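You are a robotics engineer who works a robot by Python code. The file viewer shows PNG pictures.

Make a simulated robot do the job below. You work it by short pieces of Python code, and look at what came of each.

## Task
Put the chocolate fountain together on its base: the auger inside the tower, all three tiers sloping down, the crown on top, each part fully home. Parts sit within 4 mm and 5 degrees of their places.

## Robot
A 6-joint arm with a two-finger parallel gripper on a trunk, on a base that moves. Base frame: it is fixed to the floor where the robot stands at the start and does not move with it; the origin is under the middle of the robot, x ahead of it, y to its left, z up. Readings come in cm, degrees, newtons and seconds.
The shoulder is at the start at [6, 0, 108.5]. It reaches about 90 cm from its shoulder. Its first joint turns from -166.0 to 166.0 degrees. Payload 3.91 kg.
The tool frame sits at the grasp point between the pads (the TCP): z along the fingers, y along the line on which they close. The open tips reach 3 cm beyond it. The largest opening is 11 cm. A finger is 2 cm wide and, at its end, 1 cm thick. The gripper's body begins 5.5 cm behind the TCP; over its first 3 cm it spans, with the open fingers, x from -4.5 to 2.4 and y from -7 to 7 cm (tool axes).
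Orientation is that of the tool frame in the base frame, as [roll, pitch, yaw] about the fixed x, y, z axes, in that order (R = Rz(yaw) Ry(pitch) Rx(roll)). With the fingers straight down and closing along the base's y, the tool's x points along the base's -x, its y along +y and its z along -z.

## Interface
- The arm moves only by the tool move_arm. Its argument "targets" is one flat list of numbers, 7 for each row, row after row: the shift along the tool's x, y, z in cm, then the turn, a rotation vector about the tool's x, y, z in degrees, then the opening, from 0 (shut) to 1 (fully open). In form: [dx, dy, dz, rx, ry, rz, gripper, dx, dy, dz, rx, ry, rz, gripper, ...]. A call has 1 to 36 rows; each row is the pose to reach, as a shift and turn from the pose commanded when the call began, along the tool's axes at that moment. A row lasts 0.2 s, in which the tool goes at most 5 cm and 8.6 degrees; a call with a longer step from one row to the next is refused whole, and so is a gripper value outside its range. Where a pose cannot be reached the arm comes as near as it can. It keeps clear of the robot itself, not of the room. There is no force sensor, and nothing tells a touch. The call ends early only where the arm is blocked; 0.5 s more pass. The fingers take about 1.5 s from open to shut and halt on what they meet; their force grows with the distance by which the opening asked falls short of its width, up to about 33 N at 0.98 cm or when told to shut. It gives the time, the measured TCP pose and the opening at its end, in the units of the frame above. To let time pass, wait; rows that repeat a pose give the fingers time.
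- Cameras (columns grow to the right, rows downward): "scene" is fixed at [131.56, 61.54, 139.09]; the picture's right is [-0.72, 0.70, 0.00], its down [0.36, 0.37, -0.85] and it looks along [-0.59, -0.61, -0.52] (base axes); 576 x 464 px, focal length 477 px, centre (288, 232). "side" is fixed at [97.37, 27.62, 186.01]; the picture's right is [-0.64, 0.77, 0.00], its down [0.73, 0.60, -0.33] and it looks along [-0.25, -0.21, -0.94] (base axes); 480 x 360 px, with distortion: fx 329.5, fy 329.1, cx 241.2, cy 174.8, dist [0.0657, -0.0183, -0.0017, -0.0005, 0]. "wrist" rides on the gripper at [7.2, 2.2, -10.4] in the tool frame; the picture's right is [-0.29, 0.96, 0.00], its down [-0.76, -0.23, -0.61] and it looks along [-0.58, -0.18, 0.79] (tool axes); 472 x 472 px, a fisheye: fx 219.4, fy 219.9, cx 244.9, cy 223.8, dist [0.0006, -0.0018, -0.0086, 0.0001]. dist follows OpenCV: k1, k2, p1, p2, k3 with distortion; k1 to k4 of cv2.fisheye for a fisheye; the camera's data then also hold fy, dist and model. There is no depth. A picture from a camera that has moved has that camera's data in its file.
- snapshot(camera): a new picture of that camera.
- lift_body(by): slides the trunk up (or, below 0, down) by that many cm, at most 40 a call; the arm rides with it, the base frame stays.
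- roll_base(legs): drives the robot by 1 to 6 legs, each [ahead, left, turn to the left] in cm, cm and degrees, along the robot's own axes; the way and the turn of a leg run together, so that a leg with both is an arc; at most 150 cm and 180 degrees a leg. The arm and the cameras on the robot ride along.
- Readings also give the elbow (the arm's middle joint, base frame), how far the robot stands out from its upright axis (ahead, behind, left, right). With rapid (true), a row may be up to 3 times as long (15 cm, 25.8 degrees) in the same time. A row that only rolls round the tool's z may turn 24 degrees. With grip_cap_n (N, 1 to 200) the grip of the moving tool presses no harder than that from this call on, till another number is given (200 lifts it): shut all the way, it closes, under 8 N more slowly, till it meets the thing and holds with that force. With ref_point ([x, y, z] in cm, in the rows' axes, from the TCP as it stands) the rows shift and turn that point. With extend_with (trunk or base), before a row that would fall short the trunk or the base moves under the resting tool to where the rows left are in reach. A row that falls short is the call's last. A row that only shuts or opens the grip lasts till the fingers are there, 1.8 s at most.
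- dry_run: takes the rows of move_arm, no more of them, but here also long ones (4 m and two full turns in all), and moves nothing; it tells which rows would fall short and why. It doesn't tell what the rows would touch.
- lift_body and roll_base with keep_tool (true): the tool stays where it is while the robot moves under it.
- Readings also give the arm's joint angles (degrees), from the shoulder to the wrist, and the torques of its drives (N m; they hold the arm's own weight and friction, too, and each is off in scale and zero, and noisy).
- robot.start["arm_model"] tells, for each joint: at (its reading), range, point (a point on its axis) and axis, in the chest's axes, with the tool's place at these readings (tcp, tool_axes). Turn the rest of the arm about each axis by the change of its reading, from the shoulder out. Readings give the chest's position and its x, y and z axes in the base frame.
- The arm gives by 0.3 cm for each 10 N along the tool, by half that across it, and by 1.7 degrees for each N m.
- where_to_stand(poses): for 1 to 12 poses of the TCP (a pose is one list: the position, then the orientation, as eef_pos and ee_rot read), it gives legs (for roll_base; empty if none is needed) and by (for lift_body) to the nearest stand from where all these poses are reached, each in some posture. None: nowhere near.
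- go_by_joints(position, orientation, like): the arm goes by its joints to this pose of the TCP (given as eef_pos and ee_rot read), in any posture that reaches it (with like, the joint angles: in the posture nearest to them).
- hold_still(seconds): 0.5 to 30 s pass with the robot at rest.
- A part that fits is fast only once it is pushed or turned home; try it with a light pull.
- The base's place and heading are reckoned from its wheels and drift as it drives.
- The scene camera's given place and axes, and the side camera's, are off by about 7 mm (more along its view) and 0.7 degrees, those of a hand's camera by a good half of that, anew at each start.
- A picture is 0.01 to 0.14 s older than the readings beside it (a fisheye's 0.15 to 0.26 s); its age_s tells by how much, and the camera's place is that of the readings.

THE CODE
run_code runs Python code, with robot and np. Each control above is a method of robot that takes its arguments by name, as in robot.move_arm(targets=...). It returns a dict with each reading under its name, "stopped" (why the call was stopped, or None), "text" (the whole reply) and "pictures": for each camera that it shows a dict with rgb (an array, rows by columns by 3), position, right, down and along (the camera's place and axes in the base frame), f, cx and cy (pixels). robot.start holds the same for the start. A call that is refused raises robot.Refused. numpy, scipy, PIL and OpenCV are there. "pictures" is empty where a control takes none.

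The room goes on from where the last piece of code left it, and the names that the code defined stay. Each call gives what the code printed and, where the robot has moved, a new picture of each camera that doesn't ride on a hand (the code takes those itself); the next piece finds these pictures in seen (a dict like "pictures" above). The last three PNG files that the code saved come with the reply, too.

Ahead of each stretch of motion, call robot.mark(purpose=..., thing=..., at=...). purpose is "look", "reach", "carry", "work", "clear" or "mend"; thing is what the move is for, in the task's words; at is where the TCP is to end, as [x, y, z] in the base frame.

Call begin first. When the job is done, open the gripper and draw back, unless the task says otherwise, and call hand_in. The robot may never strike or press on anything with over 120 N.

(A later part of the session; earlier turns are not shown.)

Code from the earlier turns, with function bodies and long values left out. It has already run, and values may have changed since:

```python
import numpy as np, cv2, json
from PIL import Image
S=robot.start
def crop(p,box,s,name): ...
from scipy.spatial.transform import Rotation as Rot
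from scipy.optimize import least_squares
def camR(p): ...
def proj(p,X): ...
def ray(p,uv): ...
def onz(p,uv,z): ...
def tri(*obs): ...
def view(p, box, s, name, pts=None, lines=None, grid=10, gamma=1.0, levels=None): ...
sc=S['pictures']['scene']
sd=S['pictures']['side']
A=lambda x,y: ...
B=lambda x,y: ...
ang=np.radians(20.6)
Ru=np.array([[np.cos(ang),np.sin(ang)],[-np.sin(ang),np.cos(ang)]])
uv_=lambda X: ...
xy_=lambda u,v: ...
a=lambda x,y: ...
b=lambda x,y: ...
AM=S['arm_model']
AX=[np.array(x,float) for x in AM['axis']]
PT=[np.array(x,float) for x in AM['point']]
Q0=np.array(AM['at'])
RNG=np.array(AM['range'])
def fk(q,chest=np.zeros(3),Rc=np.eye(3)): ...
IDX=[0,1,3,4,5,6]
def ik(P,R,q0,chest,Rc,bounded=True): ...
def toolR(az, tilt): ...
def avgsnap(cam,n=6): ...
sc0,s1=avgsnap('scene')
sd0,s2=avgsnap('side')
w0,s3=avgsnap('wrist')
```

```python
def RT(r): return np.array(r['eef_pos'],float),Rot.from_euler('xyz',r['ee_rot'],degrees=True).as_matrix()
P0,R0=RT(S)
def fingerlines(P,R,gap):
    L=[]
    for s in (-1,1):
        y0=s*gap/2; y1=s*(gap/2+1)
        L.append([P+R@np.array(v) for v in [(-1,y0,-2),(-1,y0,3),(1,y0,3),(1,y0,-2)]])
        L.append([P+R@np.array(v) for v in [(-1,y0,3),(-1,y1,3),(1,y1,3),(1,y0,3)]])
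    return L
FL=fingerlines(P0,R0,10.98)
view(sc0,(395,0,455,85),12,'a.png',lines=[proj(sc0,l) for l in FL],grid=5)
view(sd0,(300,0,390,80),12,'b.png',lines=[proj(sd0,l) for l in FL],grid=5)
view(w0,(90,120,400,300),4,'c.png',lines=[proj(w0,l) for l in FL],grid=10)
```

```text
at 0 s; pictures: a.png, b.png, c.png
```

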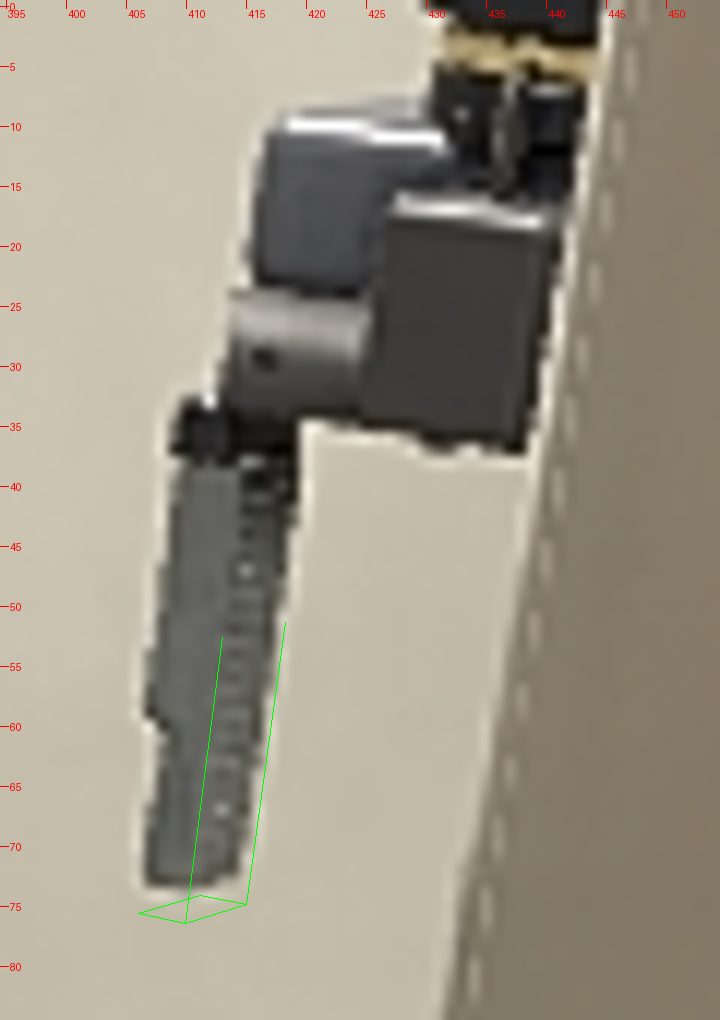

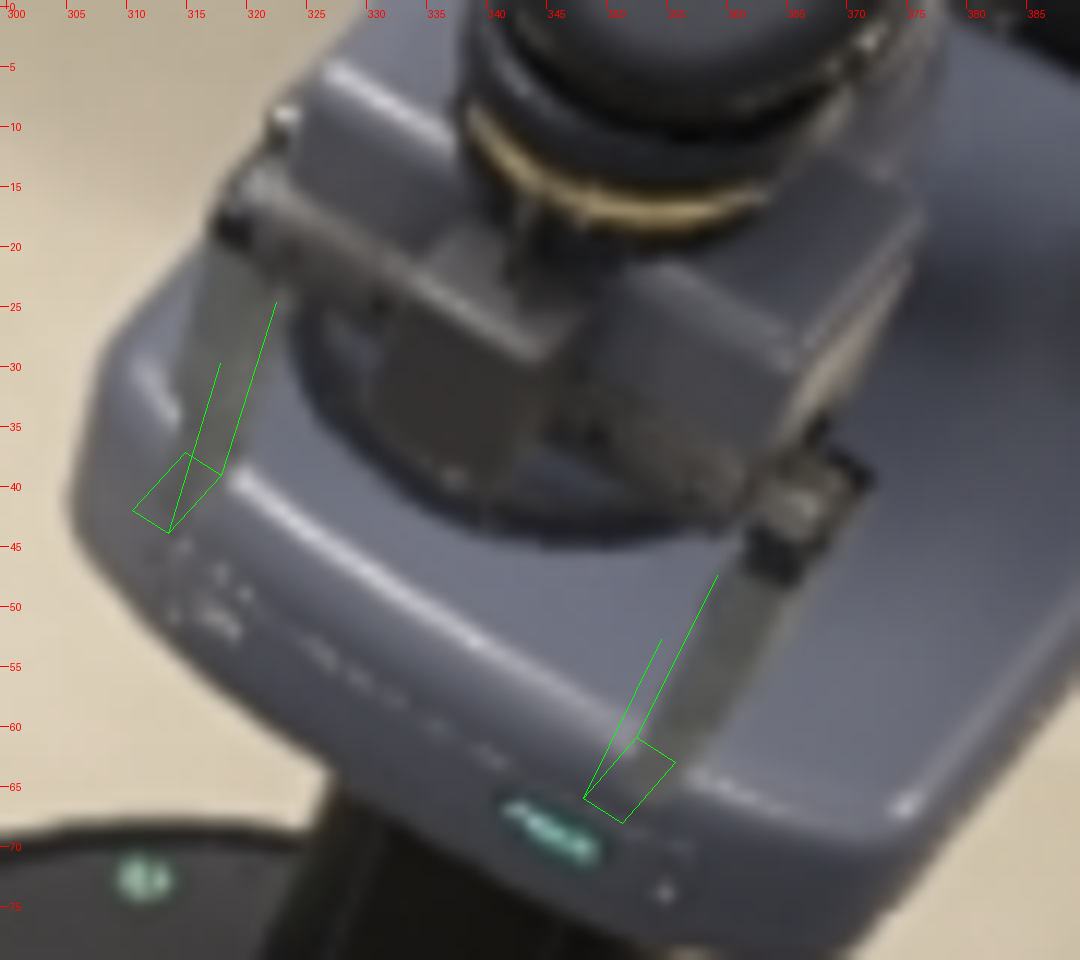

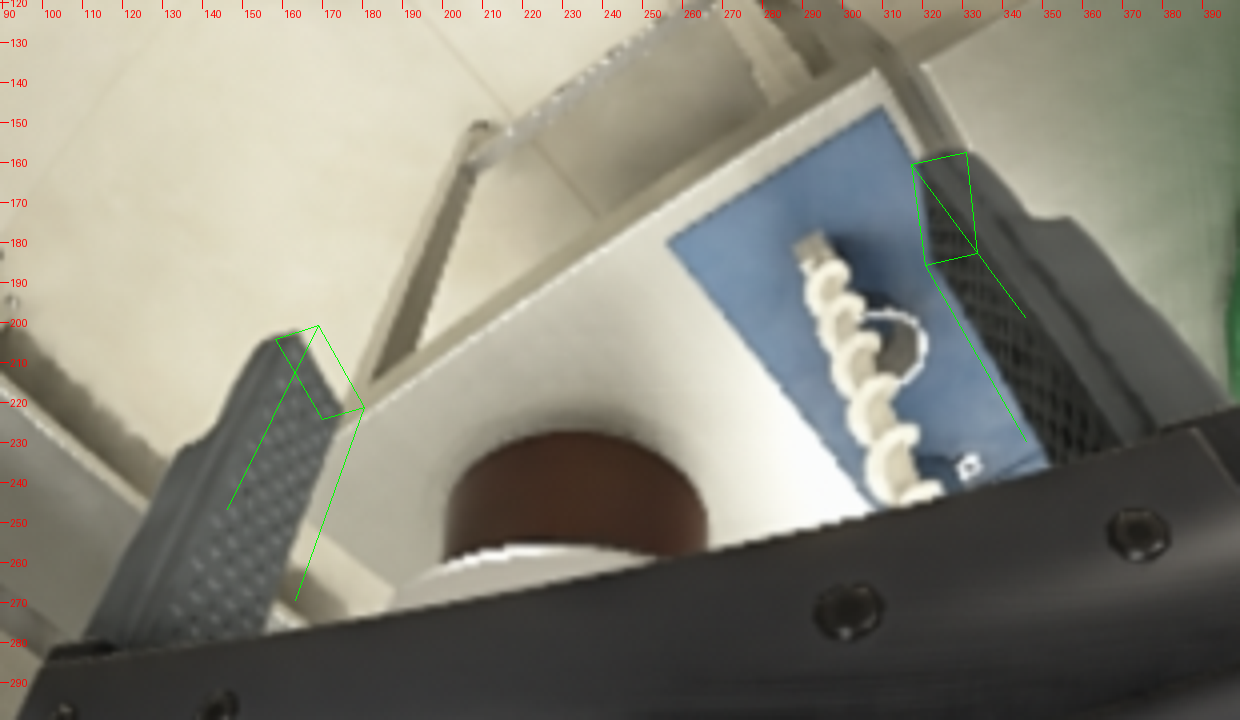

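```python
def corr(p,e,Rt=None):
    # e: dt(3) cm, dr(3) deg ; in tool axes if Rt given
    q=dict(p); dt=np.array(e[:3]); dr=np.radians(e[3:6])
    if Rt is not None: dt=Rt@dt; dr=Rt@dr
    D=Rot.from_rotvec(dr).as_matrix(); R=camR(p)@D.T
    q['position']=np.array(p['position'])+dt; q['right'],q['down'],q['along']=R; return q
C=lambda x,y:(170+x/5.5-.5,90+y/5.5-.5)
pts={'towertop':dict(sc=(355,188.3),sd=(275.4,200.9)),'lug1':dict(sc=(328,309.7),sd=(259.6,226.5)),'lug2':dict(sc=(362.2,309.8),sd=(278.8,224.0),w=(331.6,235.8)),
'big':dict(sc=(307.9,345),sd=B(715,909)),'mid':dict(sc=(161,279.8),sd=B(251,691)),'small':dict(sc=(192.3,335.8),sd=B(399,920)),
'crown':dict(sc=(384,253.3),sd=(291.4,177.4),w=(310.8,206.3)),'auger':dict(sc=(408.8,121.8),sd=(311.5,122.6)),
'm1':dict(sc=A(232,563),sd=B(220,511)),'m2':dict(sc=(315.3,309.6),sd=(252.3,225.5)),'m3':dict(sc=(366.2,233.3),sd=(279.6,144.3),w=C(476,497)),
'm4':dict(sd=(321.5,156.8),w=C(772,310)),'tc':dict(sd=a(846,402),w=C(763,256)),'cc':dict(sd=a(878,351),w=C(826,256)),
'pinA':dict(sc=(251.1,201),sd=(203.0,160)),'pinB':dict(sc=(281,200.6),sd=(222.9,156.6))}
names=list(pts)
cams0=dict(sc=sc0,sd=sd0,w=w0)
X0=np.array([tri(*[(cams0[c],u) for c,u in pts[n].items()])[0] for n in names])
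def res0(x):
    cs=dict(sc=corr(sc0,x[:6]),sd=corr(sd0,x[6:12]),w=corr(w0,x[12:18],R0)); X=x[18:].reshape(-1,3); r=[]
    for n,Xi in zip(names,X):
        for c,u in pts[n].items(): r+=list((proj(cs[c],Xi)[0]-u)/0.5)
    T=lambda v:P0+R0@np.array(v)
    r+=list((proj(cs['sc'],T((0,-6,3)))[0]-(410.3,72.6))/0.8)
    r+=list((proj(cs['sd'],T((0,6,3)))[0]-(354.3,64.6))/1.5)
    for v,u in [((1,5.49,3),(319,159.5)),((-1,5.49,3),(322,185.5)),((1,-5.49,3),(163.5,201.7)),((-1,-5.49,3),(175.5,222))]:
        r+=list((proj(cs['w'],T(v))[0]-u)/1.5)
    zm=[X[names.index(n),2] for n in ('m1','m2','m3','m4')]; r+=list((np.array(zm)-np.mean(zm))/0.05)
    zm=[X[names.index(n),2] for n in ('lug1','lug2')]; r+=list((np.array(zm)-np.mean(zm))/0.05)
    r+=list(x[:18]/np.array([.5,.5,.5,.45,.45,.45]*2+[.3,.3,.3,.25,.25,.25]))
    return np.array(r)
s=least_squares(res0,np.r_[np.zeros(18),X0.ravel()],loss='soft_l1')
print(s.cost,s.x[:18].reshape(3,6).round(2))
XA=dict(zip(names,s.x[18:].reshape(-1,3))); E0=s.x[:18].copy()
for n in names: print(n,XA[n].round(2),uv_(XA[n]))
sc1=corr(sc0,E0[:6]); sd1=corr(sd0,E0[6:12])
print('corner',uv_(onz(sd1,B(385,112),XA['tc'][2])[0]),uv_(onz(sd1,B(0,945),XA['tc'][2])[0]))
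print('fount',tri((sc1,(265.7,201.7)),(sd1,(212.2,153.7))))
```

```text
8.609378607203157 [[ 0.03  0.48 -0.07  0.79  0.23  0.3 ]
 [-0.05 -0.22 -0.25 -0.4  -0.19 -0.23]
 [-0.3   0.07  0.53  0.02 -0.08  0.04]]
towertop [ 75.83  20.16 104.69] [78.1 -7.8]
lug1 [79.3  19.26 80.62] [81.  -9.9]
lug2 [74.71 23.57 80.61] [78.2 -4.2]
big [91.79 26.04 85.21] [95.1 -7.9]
mid [99.65 -3.85 85.17] [ 91.9 -38.7]
small [103.77  12.26  85.34] [101.5 -25. ]
crown [60.54 17.69 83.65] [62.9 -4.7]
auger [ 54.69  15.22 109.64] [56.6 -5. ]
m1 [ 92.3  -15.41  80.  ] [ 81.  -46.9]
m2 [80.44 17.18 80.  ] [ 81.3 -12.2]
m3 [52.03  6.77 79.99] [ 51.1 -12. ]
m4 [46.89 20.71 80.  ] [51.2  2.9]
tc [44.85 20.94 79.2 ] [49.3  3.8]
cc [41.91 20.78 89.62] [46.5  4.7]
pinA [76.19 -5.85 92.26] [ 69.3 -32.3]
pinB [71.47 -1.85 92.22] [ 66.2 -26.9]
corner [ 49.1 -48. ] [110.4 -48.6]
fount (array([72.48, -5.51, 90.88]), [0.0, 0.0])
at 0 s; pictures: none, as the robot has not moved
```

```python
def natR(az,tilt):
    R=toolR(az,tilt); return R@np.diag([-1,-1,1])
def stand(u,v,hd,z=108.42):
    c=np.r_[xy_(u,v),z]; return c,Rot.from_euler('z',hd,degrees=True).as_matrix()
FO=np.array([72.5,-5.5])
def armclear(pts,P):
    ch=[pts[1],pts[3],pts[4],pts[5],pts[6]]; best=(99,0)
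    for A_,B_ in zip(ch[:-1],ch[1:]):
        for t in np.linspace(0,1,15):
            X=A_+(B_-A_)*t; d=np.linalg.norm(X[:2]-FO)
            if d<best[0]: best=(round(d,1),round(X[2],1))
    return best
def test(name,P,R,st,q0):
    q,e=ik(np.array(P,float),R,q0,*st); p_,_,pts=fk(q,*st)
    print(name,q[IDX].round(0),'err',round(e,2),'wristd',np.linalg.norm(pts[5]-pts[1]).round(1),'elbow z',pts[3][2].round(0),'clear',armclear(pts,P)); return q
st=stand(47,-81.5,100); print(st[0])
qn=[0,20,0,80,0,50,0]
for az in (80,90): test('tower pick %d'%az,(75.8,20.2,102),natR(az,60),st,qn)
test('tower place',(72.5,-5.5,114.5),natR(90,60),st,qn)
test('tower hi',(72.5,-5.5,120),natR(90,60),st,qn)
for az in (90,105,120): test('auger pick %d'%az,(54.7,15.2,109),natR(az,60),st,qn)
for az in (60,90,120): test('auger hi %d'%az,(72.5,-5.5,148),natR(az,60),st,qn)
for az in (60,90,120): test('auger lo %d'%az,(72.5,-5.5,121),natR(az,60),st,qn)
for sgn in (1,):
  qt=[20,30,0,80,90,-40,90]
  for az in (95,105,115): test('big pick %d'%az,(91.8,26,84.5),toolR(az,25),st,qt)
  for az in (95,105,115): test('mid pick %d'%az,(99.6,-3.8,84.5),toolR(az,25),st,qt)
  for az in (95,105,115): test('small pick %d'%az,(103.8,12.3,84.5),toolR(az,25),st,qt)
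  for az in (105,115,125):
    for z in (130,100): test('tier place %d %d'%(az,z),(72.5,-5.5,z),toolR(az,25),st,qt)
for az,t in ((40,50),(55,50),(30,40),(45,35)): test('crown %d %d'%(az,t),(60.5,17.7,84),natR(az,t),st,qn)
```

```text
[ 72.66989252 -59.75229469 108.42      ]
tower pick 80 [12. 63. 35. -5. 52. 10.] err 0.0 wristd 65.0 elbow z 127.0 clear (np.float64(1.1), np.float64(122.1))
tower pick 90 [14. 63. 35.  2. 52. -5.] err 0.0 wristd 64.9 elbow z 128.0 clear (np.float64(2.4), np.float64(122.1))
tower place [11. 15. 91.  1. 44. -2.] err 0.0 wristd 44.9 elbow z 144.0 clear (np.float64(6.7), np.float64(126.2))
tower hi [11. 13. 84.  1. 53. -1.] err 0.0 wristd 48.1 elbow z 145.0 clear (np.float64(6.7), np.float64(131.7))
auger pick 90 [ -6.  55.  39. -10.  57.  19.] err 0.0 wristd 63.9 elbow z 132.0 clear (np.float64(14.2), np.float64(127.7))
auger pick 105 [-4. 54. 41.  1. 56. -2.] err 0.0 wristd 63.6 elbow z 132.0 clear (np.float64(12.2), np.float64(127.9))
auger pick 120 [ -1.  55.  39.  11.  58. -22.] err 0.0 wristd 64.0 elbow z 132.0 clear (np.float64(10.2), np.float64(127.6))
auger hi 60 [  4.  31.   7. -19. 115.  24.] err 0.17 wristd 69.5 elbow z 141.0 clear (np.float64(6.9), np.float64(159.6))
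auger hi 90 [ 11.  27.  13.   1. 109.  -1.] err 0.0 wristd 68.8 elbow z 142.0 clear (np.float64(6.7), np.float64(159.7))
auger hi 120 [ 19.  31.   7.  20. 115. -26.] err 0.28 wristd 69.5 elbow z 141.0 clear (np.float64(6.9), np.float64(159.5))
auger lo 60 [  4.  15.  80. -20.  62.  42.] err 0.0 wristd 50.0 elbow z 144.0 clear (np.float64(6.7), np.float64(132.7))
auger lo 90 [11. 12. 83.  1. 55. -1.] err 0.0 wristd 48.7 elbow z 145.0 clear (np.float64(6.7), np.float64(132.7))
auger lo 120 [ 19.  15.  79.  20.  63. -44.] err 0.0 wristd 50.1 elbow z 144.0 clear (np.float64(6.7), np.float64(132.7))
big pick 95 [29. 91. 26. 89. 22. 80.] err 0.0 wristd 66.8 elbow z 111.0 clear (np.float64(15.4), np.float64(102.7))
big pick 105 [32. 95. 16. 77. 34. 88.] err 0.0 wristd 68.5 elbow z 108.0 clear (np.float64(17.3), np.float64(102.4))
big pick 115 [ 34. 102.   2.  68.  46.  94.] err 0.58 wristd 69.9 elbow z 104.0 clear (np.float64(18.7), np.float64(99.8))
mid pick 95 [ 53.  67.  89. 120.  51.  23.] err 0.0 wristd 45.8 elbow z 125.0 clear (np.float64(30.1), np.float64(90.2))
mid pick 105 [ 56.  69.  83. 104.  54.  30.] err 0.0 wristd 48.3 elbow z 124.0 clear (np.float64(31.9), np.float64(90.2))
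mid pick 115 [57. 71. 77. 91. 60. 36.] err 0.0 wristd 51.1 elbow z 123.0 clear (np.float64(33.6), np.float64(90.2))
small pick 95 [ 45.  80.  52. 104.  37.  53.] err 0.0 wristd 60.3 elbow z 118.0 clear (np.float64(27.3), np.float64(109.1))
small pick 105 [47. 83. 44. 90. 46. 62.] err 0.0 wristd 62.6 elbow z 116.0 clear (np.float64(28.8), np.float64(110.1))
small pick 115 [49. 87. 34. 79. 56. 68.] err 0.0 wristd 65.3 elbow z 113.0 clear (np.float64(29.8), np.float64(112.5))
tier place 105 130 [ 20.   1.  94.  49.  31. 124.] err 0.0 wristd 43.2 elbow z 145.0 clear (np.float64(12.2), np.float64(135.7))
tier place 105 100 [ 20.  35. 118. 144.  42.  17.] err 0.0 wristd 30.9 elbow z 140.0 clear (np.float64(12.2), np.float64(105.7))
tier place 115 130 [ 25.   4.  92.  59.  43. 110.] err 0.0 wristd 44.5 elbow z 145.0 clear (np.float64(12.2), np.float64(135.7))
tier place 115 100 [ 25.  36. 115. 124.  45.  26.] err 0.0 wristd 32.7 elbow z 140.0 clear (np.float64(12.2), np.float64(105.7))
tier place 125 130 [ 29.   8.  88.  63.  55. 101.] err 0.0 wristd 46.3 elbow z 145.0 clear (np.float64(12.2), np.float64(135.7))
tier place 125 100 [ 29.  38. 110. 108.  50.  33.] err 0.0 wristd 35.1 elbow z 139.0 clear (np.float64(12.2), np.float64(105.7))
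crown 40 50 [ -9.  86.  24. -43.  61.  87.] err 0.0 wristd 67.1 elbow z 114.0 clear (np.float64(16.2), np.float64(108.1))
crown 55 50 [ -7.  80.  38. -46.  45.  81.] err 0.0 wristd 64.2 elbow z 118.0 clear (np.float64(15.0), np.float64(108.8))
crown 30 40 [-11.  95.   9. -52.  74.  96.] err 0.0 wristd 69.3 elbow z 108.0 clear (np.float64(18.3), np.float64(103.2))
crown 45 35 [-11.  85.  34. -65.  55. 103.] err 0.0 wristd 65.2 elbow z 115.0 clear (np.float64(18.2), np.float64(106.0))
at 0 s; pictures: none, as the robot has not moved
```

```python
def arcleg(cur,goal):
    th=np.radians(goal[2]-cur[2]); h=np.radians(cur[2])
    d=np.array([[np.cos(h),np.sin(h)],[-np.sin(h),np.cos(h)]])@(np.array(goal[:2])-np.array(cur[:2]))
    V=np.array([[np.sin(th),-(1-np.cos(th))],[1-np.cos(th),np.sin(th)]])/th
    return np.r_[np.linalg.solve(V,d),np.degrees(th)]
def arcpose(cur,leg):
    th=np.radians(leg[2]); h=np.radians(cur[2])
    V=np.array([[np.sin(th),-(1-np.cos(th))],[1-np.cos(th),np.sin(th)]])/th
    return np.r_[np.array(cur[:2])+np.array([[np.cos(h),-np.sin(h)],[np.sin(h),np.cos(h)]])@V@leg[:2],cur[2]+leg[2]]
cur=S['robot x, y, heading']; GOAL=(72.7,-59.8,100)
leg=arcleg(cur,GOAL); print(leg)
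corner=xy_(49.1,-48)
for f in np.linspace(.1,1,10):
    q=arcpose(cur,leg*f); print(q.round(1),(np.linalg.norm(q[:2]-corner)-29.6).round(1))
robot.mark(purpose='reach',thing='tower',at=[57.9,-25.5,116.5])
r=robot.roll_base(legs=[list(map(float,leg*0.5))]); print(r['text']); print(arcpose(cur,leg*.5))
w1,_=avgsnap('wrist',4); r1=r
view(w1,(0,0,472,472),2,'c.png',grid=0)
```

```text
[   0.38300407 -106.8590669    99.6       ]
[  1.4 -10.6  10.4] 34.2
[  4.2 -20.9  20.3] 29.4
[  8.8 -30.5  30.3] 24.5
[ 15.  -39.2  40.2] 19.6
[ 22.6 -46.7  50.2] 14.9
[ 31.4 -52.7  60.2] 10.6
[ 41.1 -57.2  70.1] 7.1
[ 51.4 -59.9  80.1] 4.6
[ 62.1 -60.8  90. ] 3.5
[ 72.7 -59.8 100. ] 4.0
time_s: 3.2
eef_pos: [38.19, -12.94, 116.6]
ee_rot: [-179.9, 0.0, -128.8]
finger_gap: 10.98
joint angles: [-15.8, 2.7, 0.0, 95.6, 0.0, 81.6, 15.7]
joint torques: [-0.79, -6.68, -0.54, -7.44, 0.02, 0.09, 0.07]
elbow: [25.35, -43.26, 144.89]
trunk travel left (down, up): [-52.5, 6.5]
robot x, y, heading: [22.21, -46.88, 51.4]
stands out: [41.2, 29.6, 29.6, 29.6]
chest position: [22.15, -46.61, 108.52]
chest axes: [[0.627, 0.7791, -0.0002], [-0.7791, 0.627, -0.0008], [-0.0005, 0.0007, 1.0]]
[ 22.62927748 -46.66919685  50.2       ]
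at 3 s; pictures: scene, side, c.png
```

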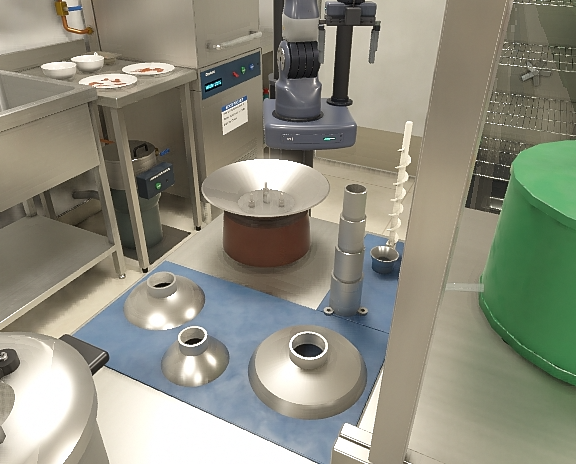

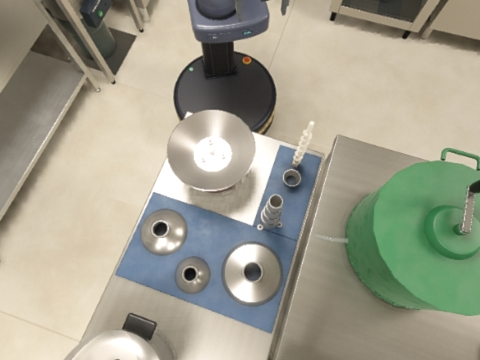

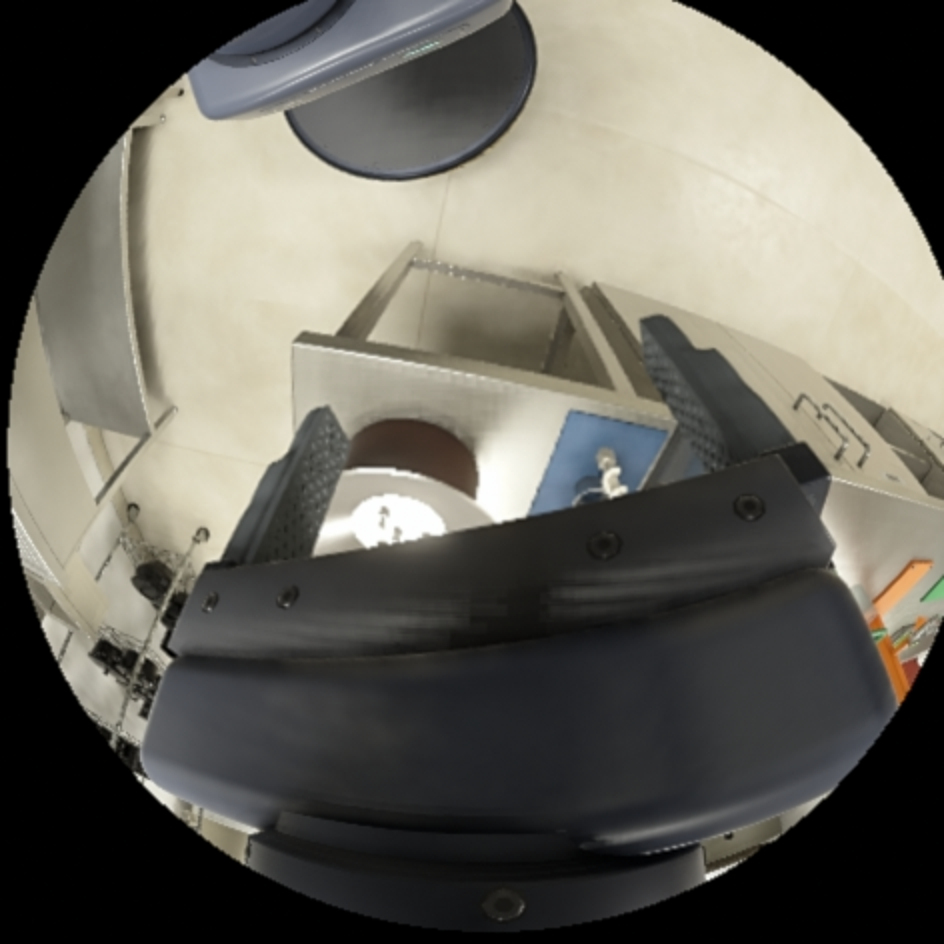

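```python
P1,R1=RT(r1); w1c=corr(w1,E0[12:18],R1)
print('corner',uv_(onz(w1c,(292/2-.5,343/2-.5),79.8)[0]),'m3',onz(w1c,(570/2-.5,410/2-.5),80).round(1),'m4',onz(w1c,(670/2-.5,430/2-.5),80).round(1))
sA,_=avgsnap('scene',3); sAc=corr(sA,E0[:6]); sc_r1=sA
FL=fingerlines(P1,R1,10.98)
view(sAc,(300,0,400,80),10,'a.png',lines=[proj(sAc,l) for l in FL],grid=5)
view(w1c,(130,150,350,290),5,'b.png',pts=proj(w1c,[XA['m3'],XA['m4'],XA['pinA'],XA['pinB'],(72.5,-5.5,90.9),np.r_[corner,79.8]]),grid=10)
```

```text
corner [ 49.  -46.1] m3 [[51.   8.2 80. ]] m4 [[45.2 21.8 80. ]]
at 3 s; pictures: a.png, b.png
```

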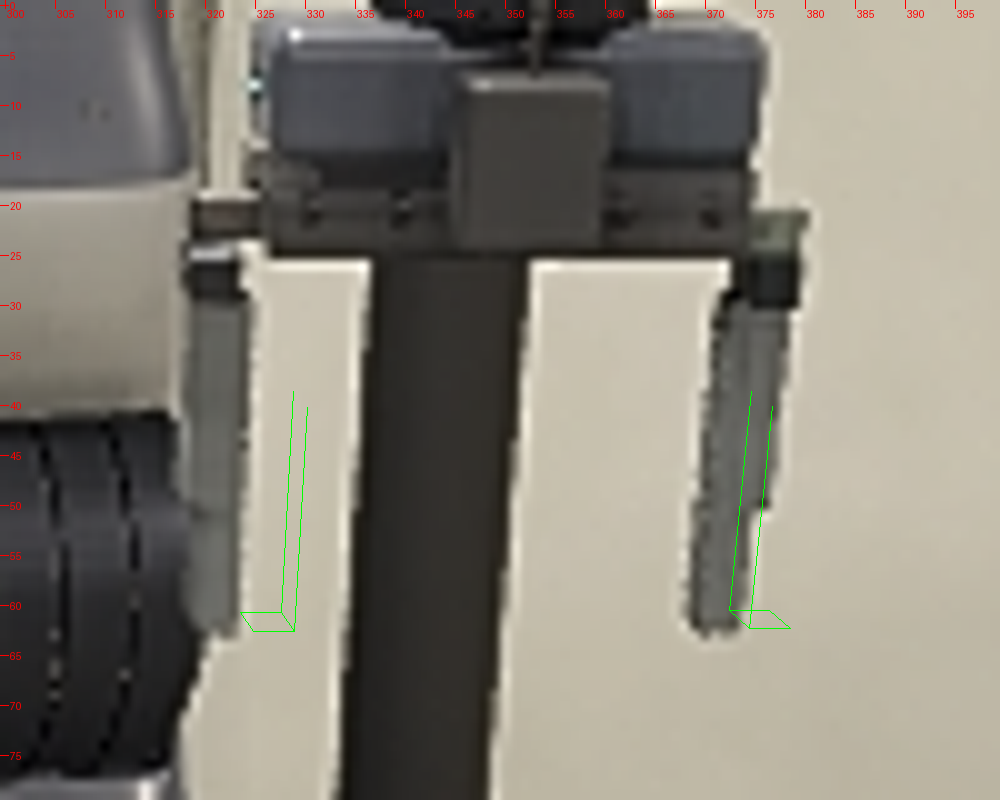

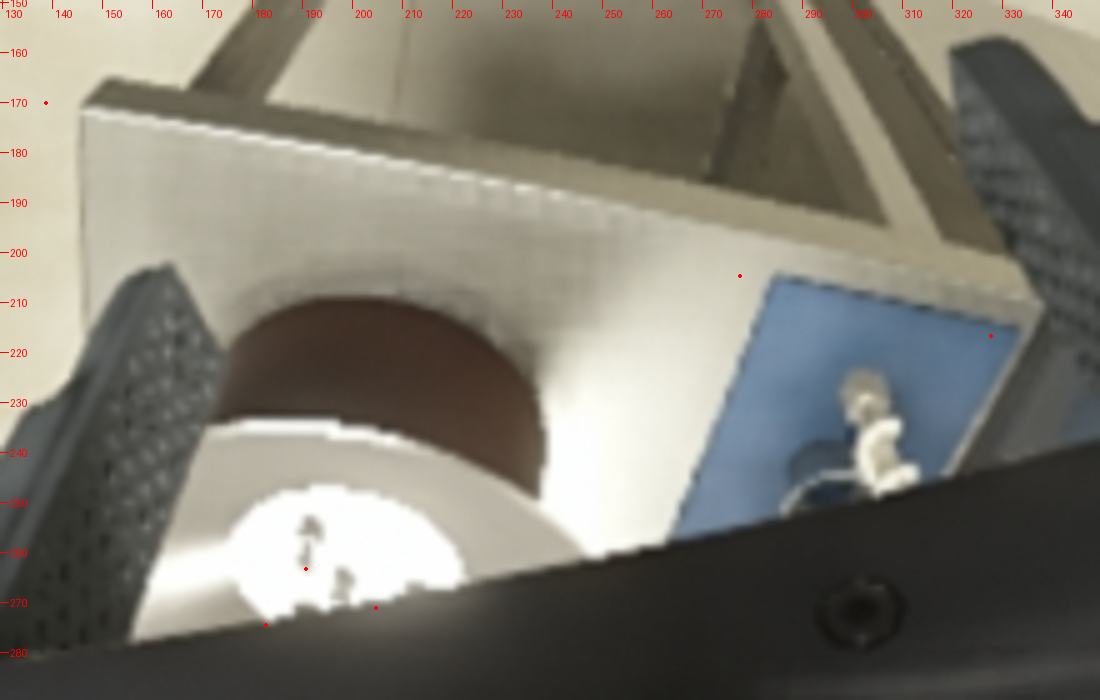

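```python
ca=r1['chest axes']; cur=[r1['chest position'][0],r1['chest position'][1],np.degrees(np.arctan2(ca[0][1],ca[0][0]))]
leg=arcleg(cur,(72.3,-58.4,101)); print(cur,leg)
robot.mark(purpose='reach',thing='tower',at=[57.1,-24.4,116.5])
r=robot.roll_base(legs=[list(map(float,leg))]); print(r['text'])
robot.hold_still(seconds=0.5) if False else None
w2,sn=avgsnap('wrist',4); r2=r; print(sn)
P2,R2=RT(r2); w2c=corr(w2,E0[12:18],R2)
view(w2c,(0,0,472,472),2.4,'c.png',pts=proj(w2c,[XA['m3'],XA['m4'],XA['m1'],XA['m2'],XA['pinA'],XA['pinB'],(72.5,-5.5,90.9),np.r_[corner,79.8]]),grid=20)
```

```text
[22.15, -46.61, np.float64(51.17376736833049)] [  0.63428026 -53.1733481   49.82623263]
time_s: 6.3
eef_pos: [55.51, -24.84, 116.45]
ee_rot: [180.0, 0.0, -76.9]
finger_gap: 10.98
joint angles: [-15.8, 2.7, 0.0, 95.6, 0.0, 81.6, 15.8]
joint torques: [-0.89, -6.87, -0.71, -7.42, -0.02, 0.08, 0.06]
elbow: [71.4, -53.39, 144.93]
trunk travel left (down, up): [-52.5, 6.5]
robot x, y, heading: [72.11, -58.37, 102.8]
stands out: [41.1, 29.6, 29.6, 29.6]
chest position: [72.3, -58.38, 108.34]
chest axes: [[-0.2263, 0.9741, -0.0002], [-0.9741, -0.2263, -0.0009], [-0.0009, 0.0, 1.0]]
4.55233787697947
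at 6 s; pictures: scene, side, c.png
```

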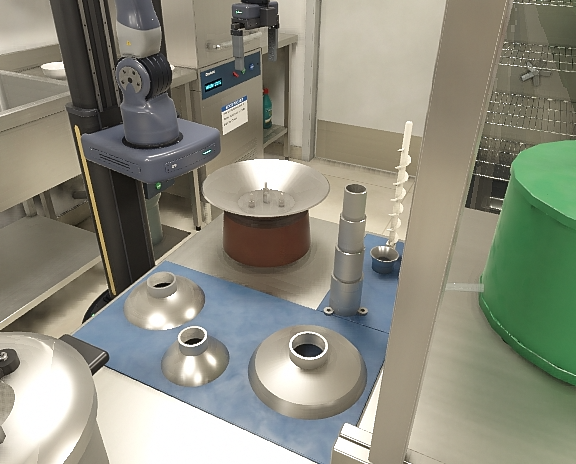

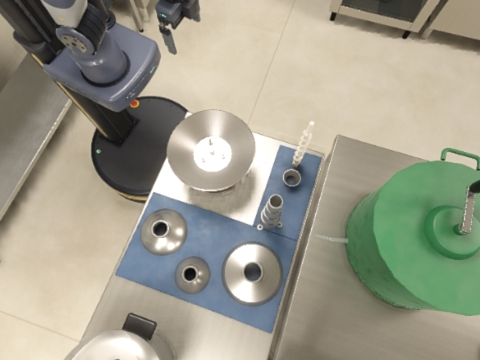

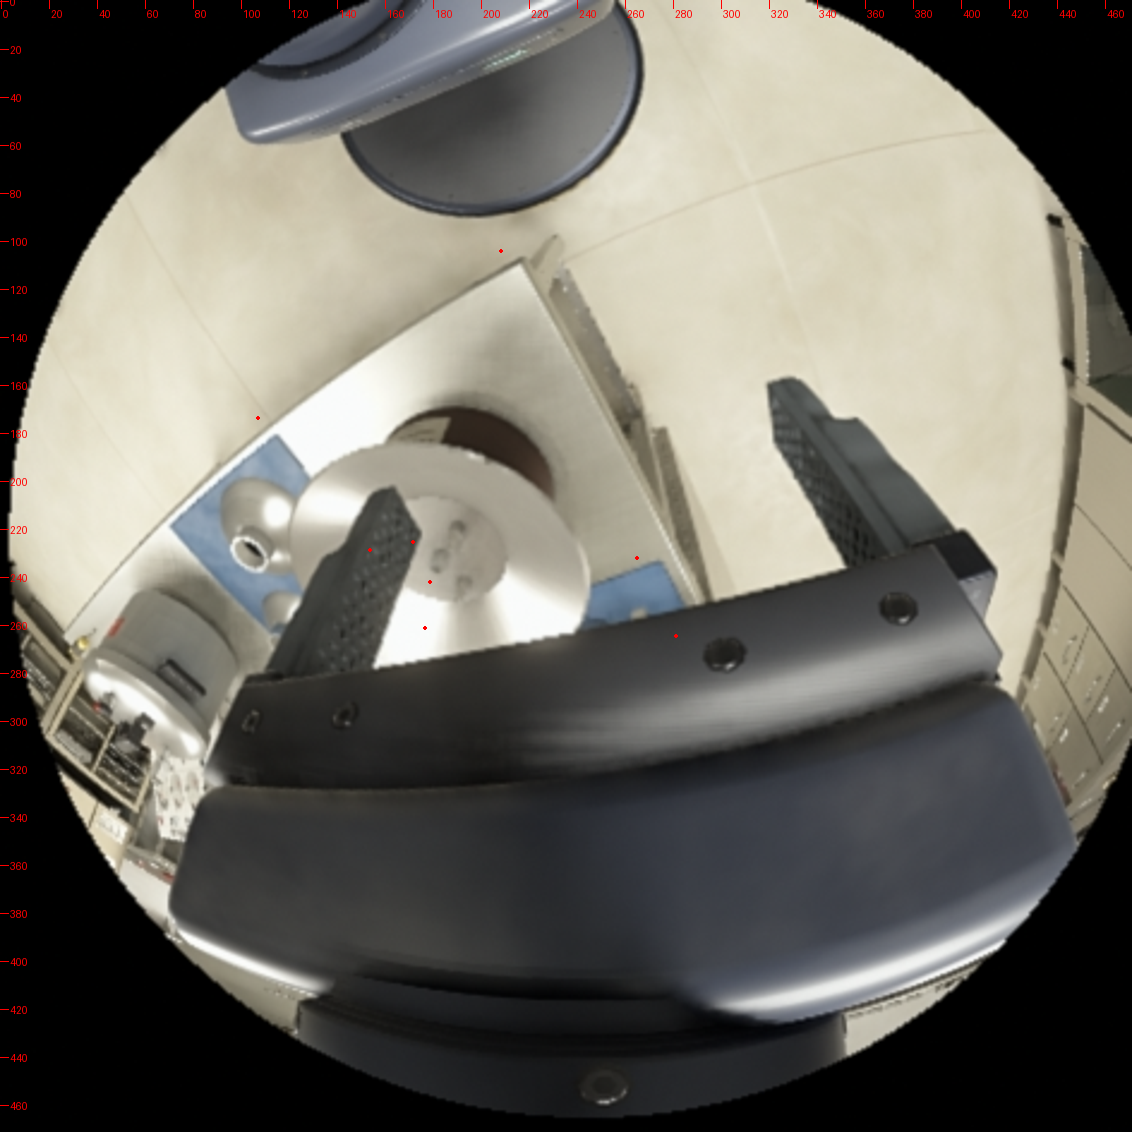

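```python
ps=[np.asarray(robot.snapshot(camera='wrist')['pictures']['wrist']['rgb'],float) for i in range(4)]
print([np.abs(p_-ps[0]).mean().round(2) for p_ in ps],[p_.mean().round(1) for p_ in ps])
w2,sn=avgsnap('wrist',8); sc2,_=avgsnap('scene',3); sd2,_=avgsnap('side',3)
view(w2,(60,95,300,275),5,'a.png',grid=10)
view(w2,(160,195,220,260),16,'b.png',grid=5,levels=(120,230))
FL=fingerlines(P2,R2,10.98)
im1=view(corr(sc2,E0[:6]),(215,0,295,80),7,None,lines=[proj(corr(sc2,E0[:6]),l) for l in FL],grid=5)
im2=view(corr(sd2,E0[6:12]),(140,0,220,80),7,None,lines=[proj(corr(sd2,E0[6:12]),l) for l in FL],grid=5)
def hcat(ims,name):
    W=sum(i.width for i in ims); H=max(i.height for i in ims); o=Image.new('RGB',(W,H)); x=0
    for i in ims: o.paste(i,(x,0)); x+=i.width
    o.save(name)
hcat([im1,im2],'c.png')
```

```text
[np.float64(0.0), np.float64(0.87), np.float64(10.43), np.float64(2.13)] [np.float64(111.0), np.float64(111.5), np.float64(121.3), np.float64(109.0)]
at 6 s; pictures: a.png, b.png, c.png
```

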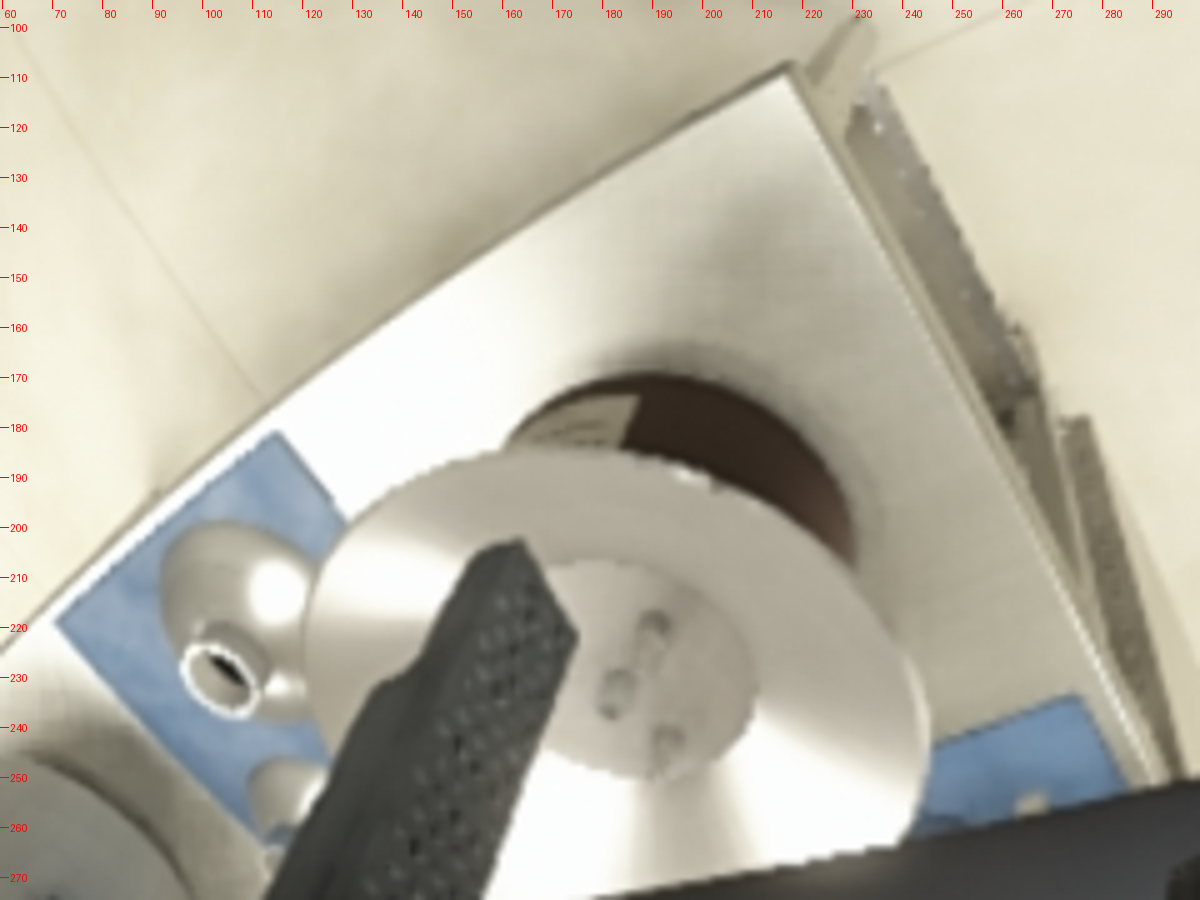

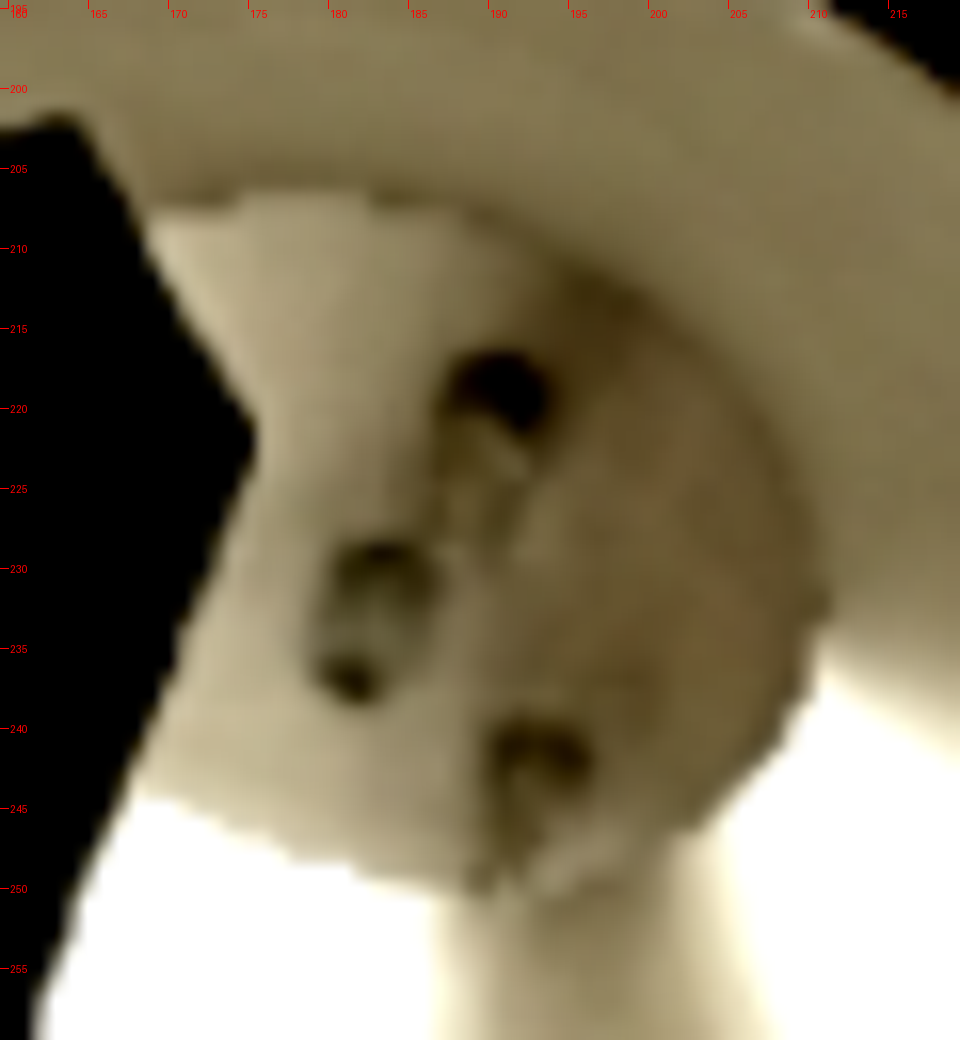

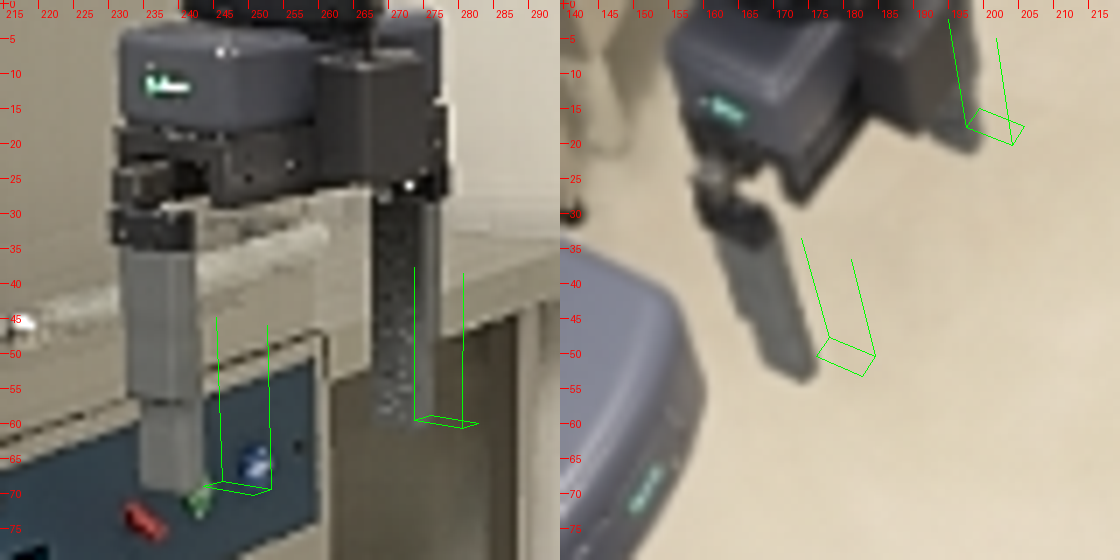

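```python
w2c=corr(w2,E0[12:18],R2)
m5=onz(sd1,B(27,920),80)[0]
ob=[(XA['m1'],(114.8,180.5)),(XA['m3'],(275,233.2)),(m5,(70.2,218.8)),(XA['mid'],(103.7,230.3)),(np.array([72.48,-5.51,90.88]),(183.6,231))]
def T2(x,X):
    X=np.array(X,float); c=np.array([72.5,-5.5,0]); return (X-c)@Rot.from_euler('z',x[2],degrees=True).as_matrix().T+c+np.array([x[0],x[1],0])
s=least_squares(lambda x:np.concatenate([proj(w2c,T2(x,X))[0]-u for X,u in ob]),[0,0,0]); print(s.x,s.fun.round(1)); D2=s.x
XB={n:T2(D2,X) for n,X in XA.items()}
for n in XB: print(n,XB[n].round(2))
def movecam(p,x):
    q=dict(p); Rz=Rot.from_euler('z',x[2],degrees=True).as_matrix(); q['position']=T2(x,p['position'])
    for k in ('right','down','along'): q[k]=Rz@np.array(p[k])
    return q
CH=np.array(r2['chest position']); RC=np.array(r2['chest axes']).T; st=(CH,RC)
FO=T2(D2,[72.5,-5.5,0])[:2]; print(FO)
tw=XB['towertop']
for az in (85,90,95): test('tower pick %d'%az,(tw[0],tw[1],103),natR(az,60),st,qn)
test('auger',XB['auger'],natR(110,55),st,qn)
test('auger hi',(*FO,148),natR(95,55),st,qn)
qt=[20,30,0,80,90,-40,90]
for az in (90,95,100): test('big %d'%az,XB['big'],toolR(az,25),st,qt)
for az,t in ((45,50),(55,50),(50,40)): test('crown %d %d'%(az,t),XB['crown'],natR(az,t),st,qn)
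```

```text
[-2.24758767  1.64984146  2.59873264] [ 0.5  0.5  0.   0.3  0.   0.1  0.1 -0.5 -0.4 -0.4]
towertop [ 72.41  21.93 104.69]
lug1 [75.92 21.2  80.62]
lug2 [71.15 25.29 80.61]
big [88.09 28.53 85.21]
mid [97.3  -0.97 85.17]
small [100.69  15.31  85.34]
crown [57.25 18.78 83.65]
auger [ 51.52  16.04 109.64]
m1 [ 90.49 -12.85  80.  ]
m2 [77.16 19.17 80.  ]
m3 [49.25  7.48 79.99]
m4 [43.48 21.17 80.  ]
tc [41.43 21.31 79.2 ]
cc [38.5  21.01 89.62]
pinA [73.96 -4.03 92.26]
pinB [69.06 -0.25 92.22]
[70.25241233 -3.85015854]
tower pick 85 [14. 63. 33. -3. 54.  6.] err 0.0 wristd 65.4 elbow z 127.0 clear (np.float64(1.3), np.float64(122.5))
tower pick 90 [14. 63. 33.  1. 54. -2.] err 0.0 wristd 65.4 elbow z 127.0 clear (np.float64(1.9), np.float64(122.5))
tower pick 95 [15. 63. 33.  4. 54. -9.] err 0.0 wristd 65.5 elbow z 127.0 clear (np.float64(2.6), np.float64(122.5))
auger [-2. 51. 45.  4. 48. -7.] err 0.0 wristd 62.2 elbow z 133.0 clear (np.float64(11.9), np.float64(128.0))
auger hi [ 14.  22.  23.   3. 100.  -4.] err 0.0 wristd 67.5 elbow z 143.0 clear (np.float64(7.7), np.float64(159.1))
big 90 [28. 89. 28. 97. 14. 77.] err 0.0 wristd 66.4 elbow z 112.0 clear (np.float64(13.6), np.float64(102.9))
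big 95 [30. 90. 26. 88. 20. 82.] err 0.0 wristd 66.9 elbow z 111.0 clear (np.float64(14.7), np.float64(103.2))
big 100 [31. 92. 22. 82. 25. 87.] err 0.0 wristd 67.5 elbow z 110.0 clear (np.float64(15.7), np.float64(103.1))
crown 45 50 [ -7.  85.  27. -44.  58.  86.] err 0.0 wristd 66.8 elbow z 114.0 clear (np.float64(16.3), np.float64(107.2))
crown 55 50 [ -6.  81.  36. -45.  47.  81.] err 0.0 wristd 64.8 elbow z 117.0 clear (np.float64(15.5), np.float64(108.1))
crown 50 40 [ -9.  83.  35. -60.  51.  97.] err 0.0 wristd 64.9 elbow z 116.0 clear (np.float64(17.5), np.float64(107.0))
at 6 s; pictures: none, as the robot has not moved
```

```python
from scipy.spatial.transform import Slerp
from scipy.interpolate import PchipInterpolator
CMD=dict(P=P2.copy(),R=R2.copy(),g=1.0)
LOG=[]
def plan(wps,v=4.0,w=7.0,blend=4.0,nmin=2,start=None):
    # wps: list of (P,R,g); rounded polyline with ease in/out
    s0=start or CMD
    Ps=[s0['P']]+[np.array(x[0],float) for x in wps]; Rs=[s0['R']]+[x[1] for x in wps]; G=[s0['g']]+[x[2] for x in wps]
    L=[max(np.linalg.norm(Ps[i+1]-Ps[i])/v,np.degrees(Rot.from_matrix(Rs[i+1]@Rs[i].T).magnitude())/w,1e-3) for i in range(len(wps))]
    T=np.r_[0,np.cumsum(L)]; sl=Slerp(T,Rot.from_matrix(Rs)); Pa=np.array(Ps)
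    lin=lambda t:np.array([np.interp(t,T,Pa[:,k]) for k in range(3)])
    def pos(t):
        for i in range(1,len(T)-1):
            b=min(blend/v,L[i-1]/2,L[i]/2)
            if abs(t-T[i])<b:
                u=(t-T[i]+b)/(2*b); return (1-u)**2*lin(T[i]-b)+2*u*(1-u)*Pa[i]+u*u*lin(T[i]+b)
        return lin(t)
    n=max(nmin,int(np.ceil(T[-1]+2.0)))
    k=np.arange(n)+.5; sp=np.minimum(1,np.minimum(k,n-k)/2.0); ts=np.cumsum(sp)/sp.sum()*T[-1]
    return [(pos(t),sl(min(t,T[-1])).as_matrix(),float(np.interp(t,T,G))) for t in ts]
def rows(poses,s0=None):
    s0=s0 or CMD; out=[]
    for P,R,g in poses:
        out+=list(s0['R'].T@(P-s0['P']))+list(Rot.from_matrix(s0['R'].T@R).as_rotvec(degrees=True))+[g]
    return [float(round(x,4)) for x in out]
LAST=r2
def run(poses,quiet=False,**kw):
    global LAST
    assert len(poses)<=36,len(poses)
    r=robot.move_arm(targets=rows(poses),**kw); LAST=r; LOG.append(r)
    CMD.update(P=poses[-1][0].copy(),R=poses[-1][1].copy(),g=poses[-1][2])
    P,R=RT(r)
    if not quiet: print('t',r['time_s'],'stopped',r['stopped'],'P',P,'dP',(P-CMD['P']).round(2),'dR',Rot.from_matrix(R@CMD['R'].T).as_rotvec(degrees=True).round(2),'gap',r['finger_gap'],'\n q',r['joint angles'],'tq',r['joint torques'],'chest',r['chest position'])
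    return r
def go(wps,v=4.0,w=7.0,blend=4.0,nmin=2,**kw): return run(plan(wps,v,w,blend,nmin),**kw)
def dry(wps,**k):
    ps=plan(wps,**k); r=robot.dry_run(targets=rows(ps)); print(len(ps),r['text'])
VW={}
def shot(name,n=6,fixed=True):
    w,_=avgsnap('wrist',n); P,R=RT(LAST); d=dict(w=w,P=P,R=R,gap=LAST['finger_gap'],q=LAST['joint angles'],cmd=(CMD['P'].copy(),CMD['R'].copy()))
    if fixed: d['sc']=avgsnap('scene',3)[0]; d['sd']=avgsnap('side',3)[0]
    VW[name]=d; return d
VW['v2']=dict(w=w2,P=P2,R=R2,sc=sc2,sd=sd2,gap=10.98)
wp=[((70,-6,105),natR(90,60),1.0)]
dry(wp)
robot.mark(purpose='reach',thing='tower',at=[70,-6,105])
go(wp)
d=shot('v3')
view(d['w'],(0,0,472,472),2.4,'c.png',grid=20)
```

```text
9 every row is in reach
t 8.6 stopped None P [ 70.28  -5.92 105.28] dP [0.28 0.08 0.28] dR [-0.2  -0.09 -0.15] gap 10.98 
 q [11.9, 20.0, 0.0, 102.5, -1.4, 27.7, 2.4] tq [-1.07, -12.3, -0.56, -6.16, 0.0, -0.54, 0.05] chest [72.35, -58.33, 108.34]
at 9 s; pictures: scene, side, c.png
```

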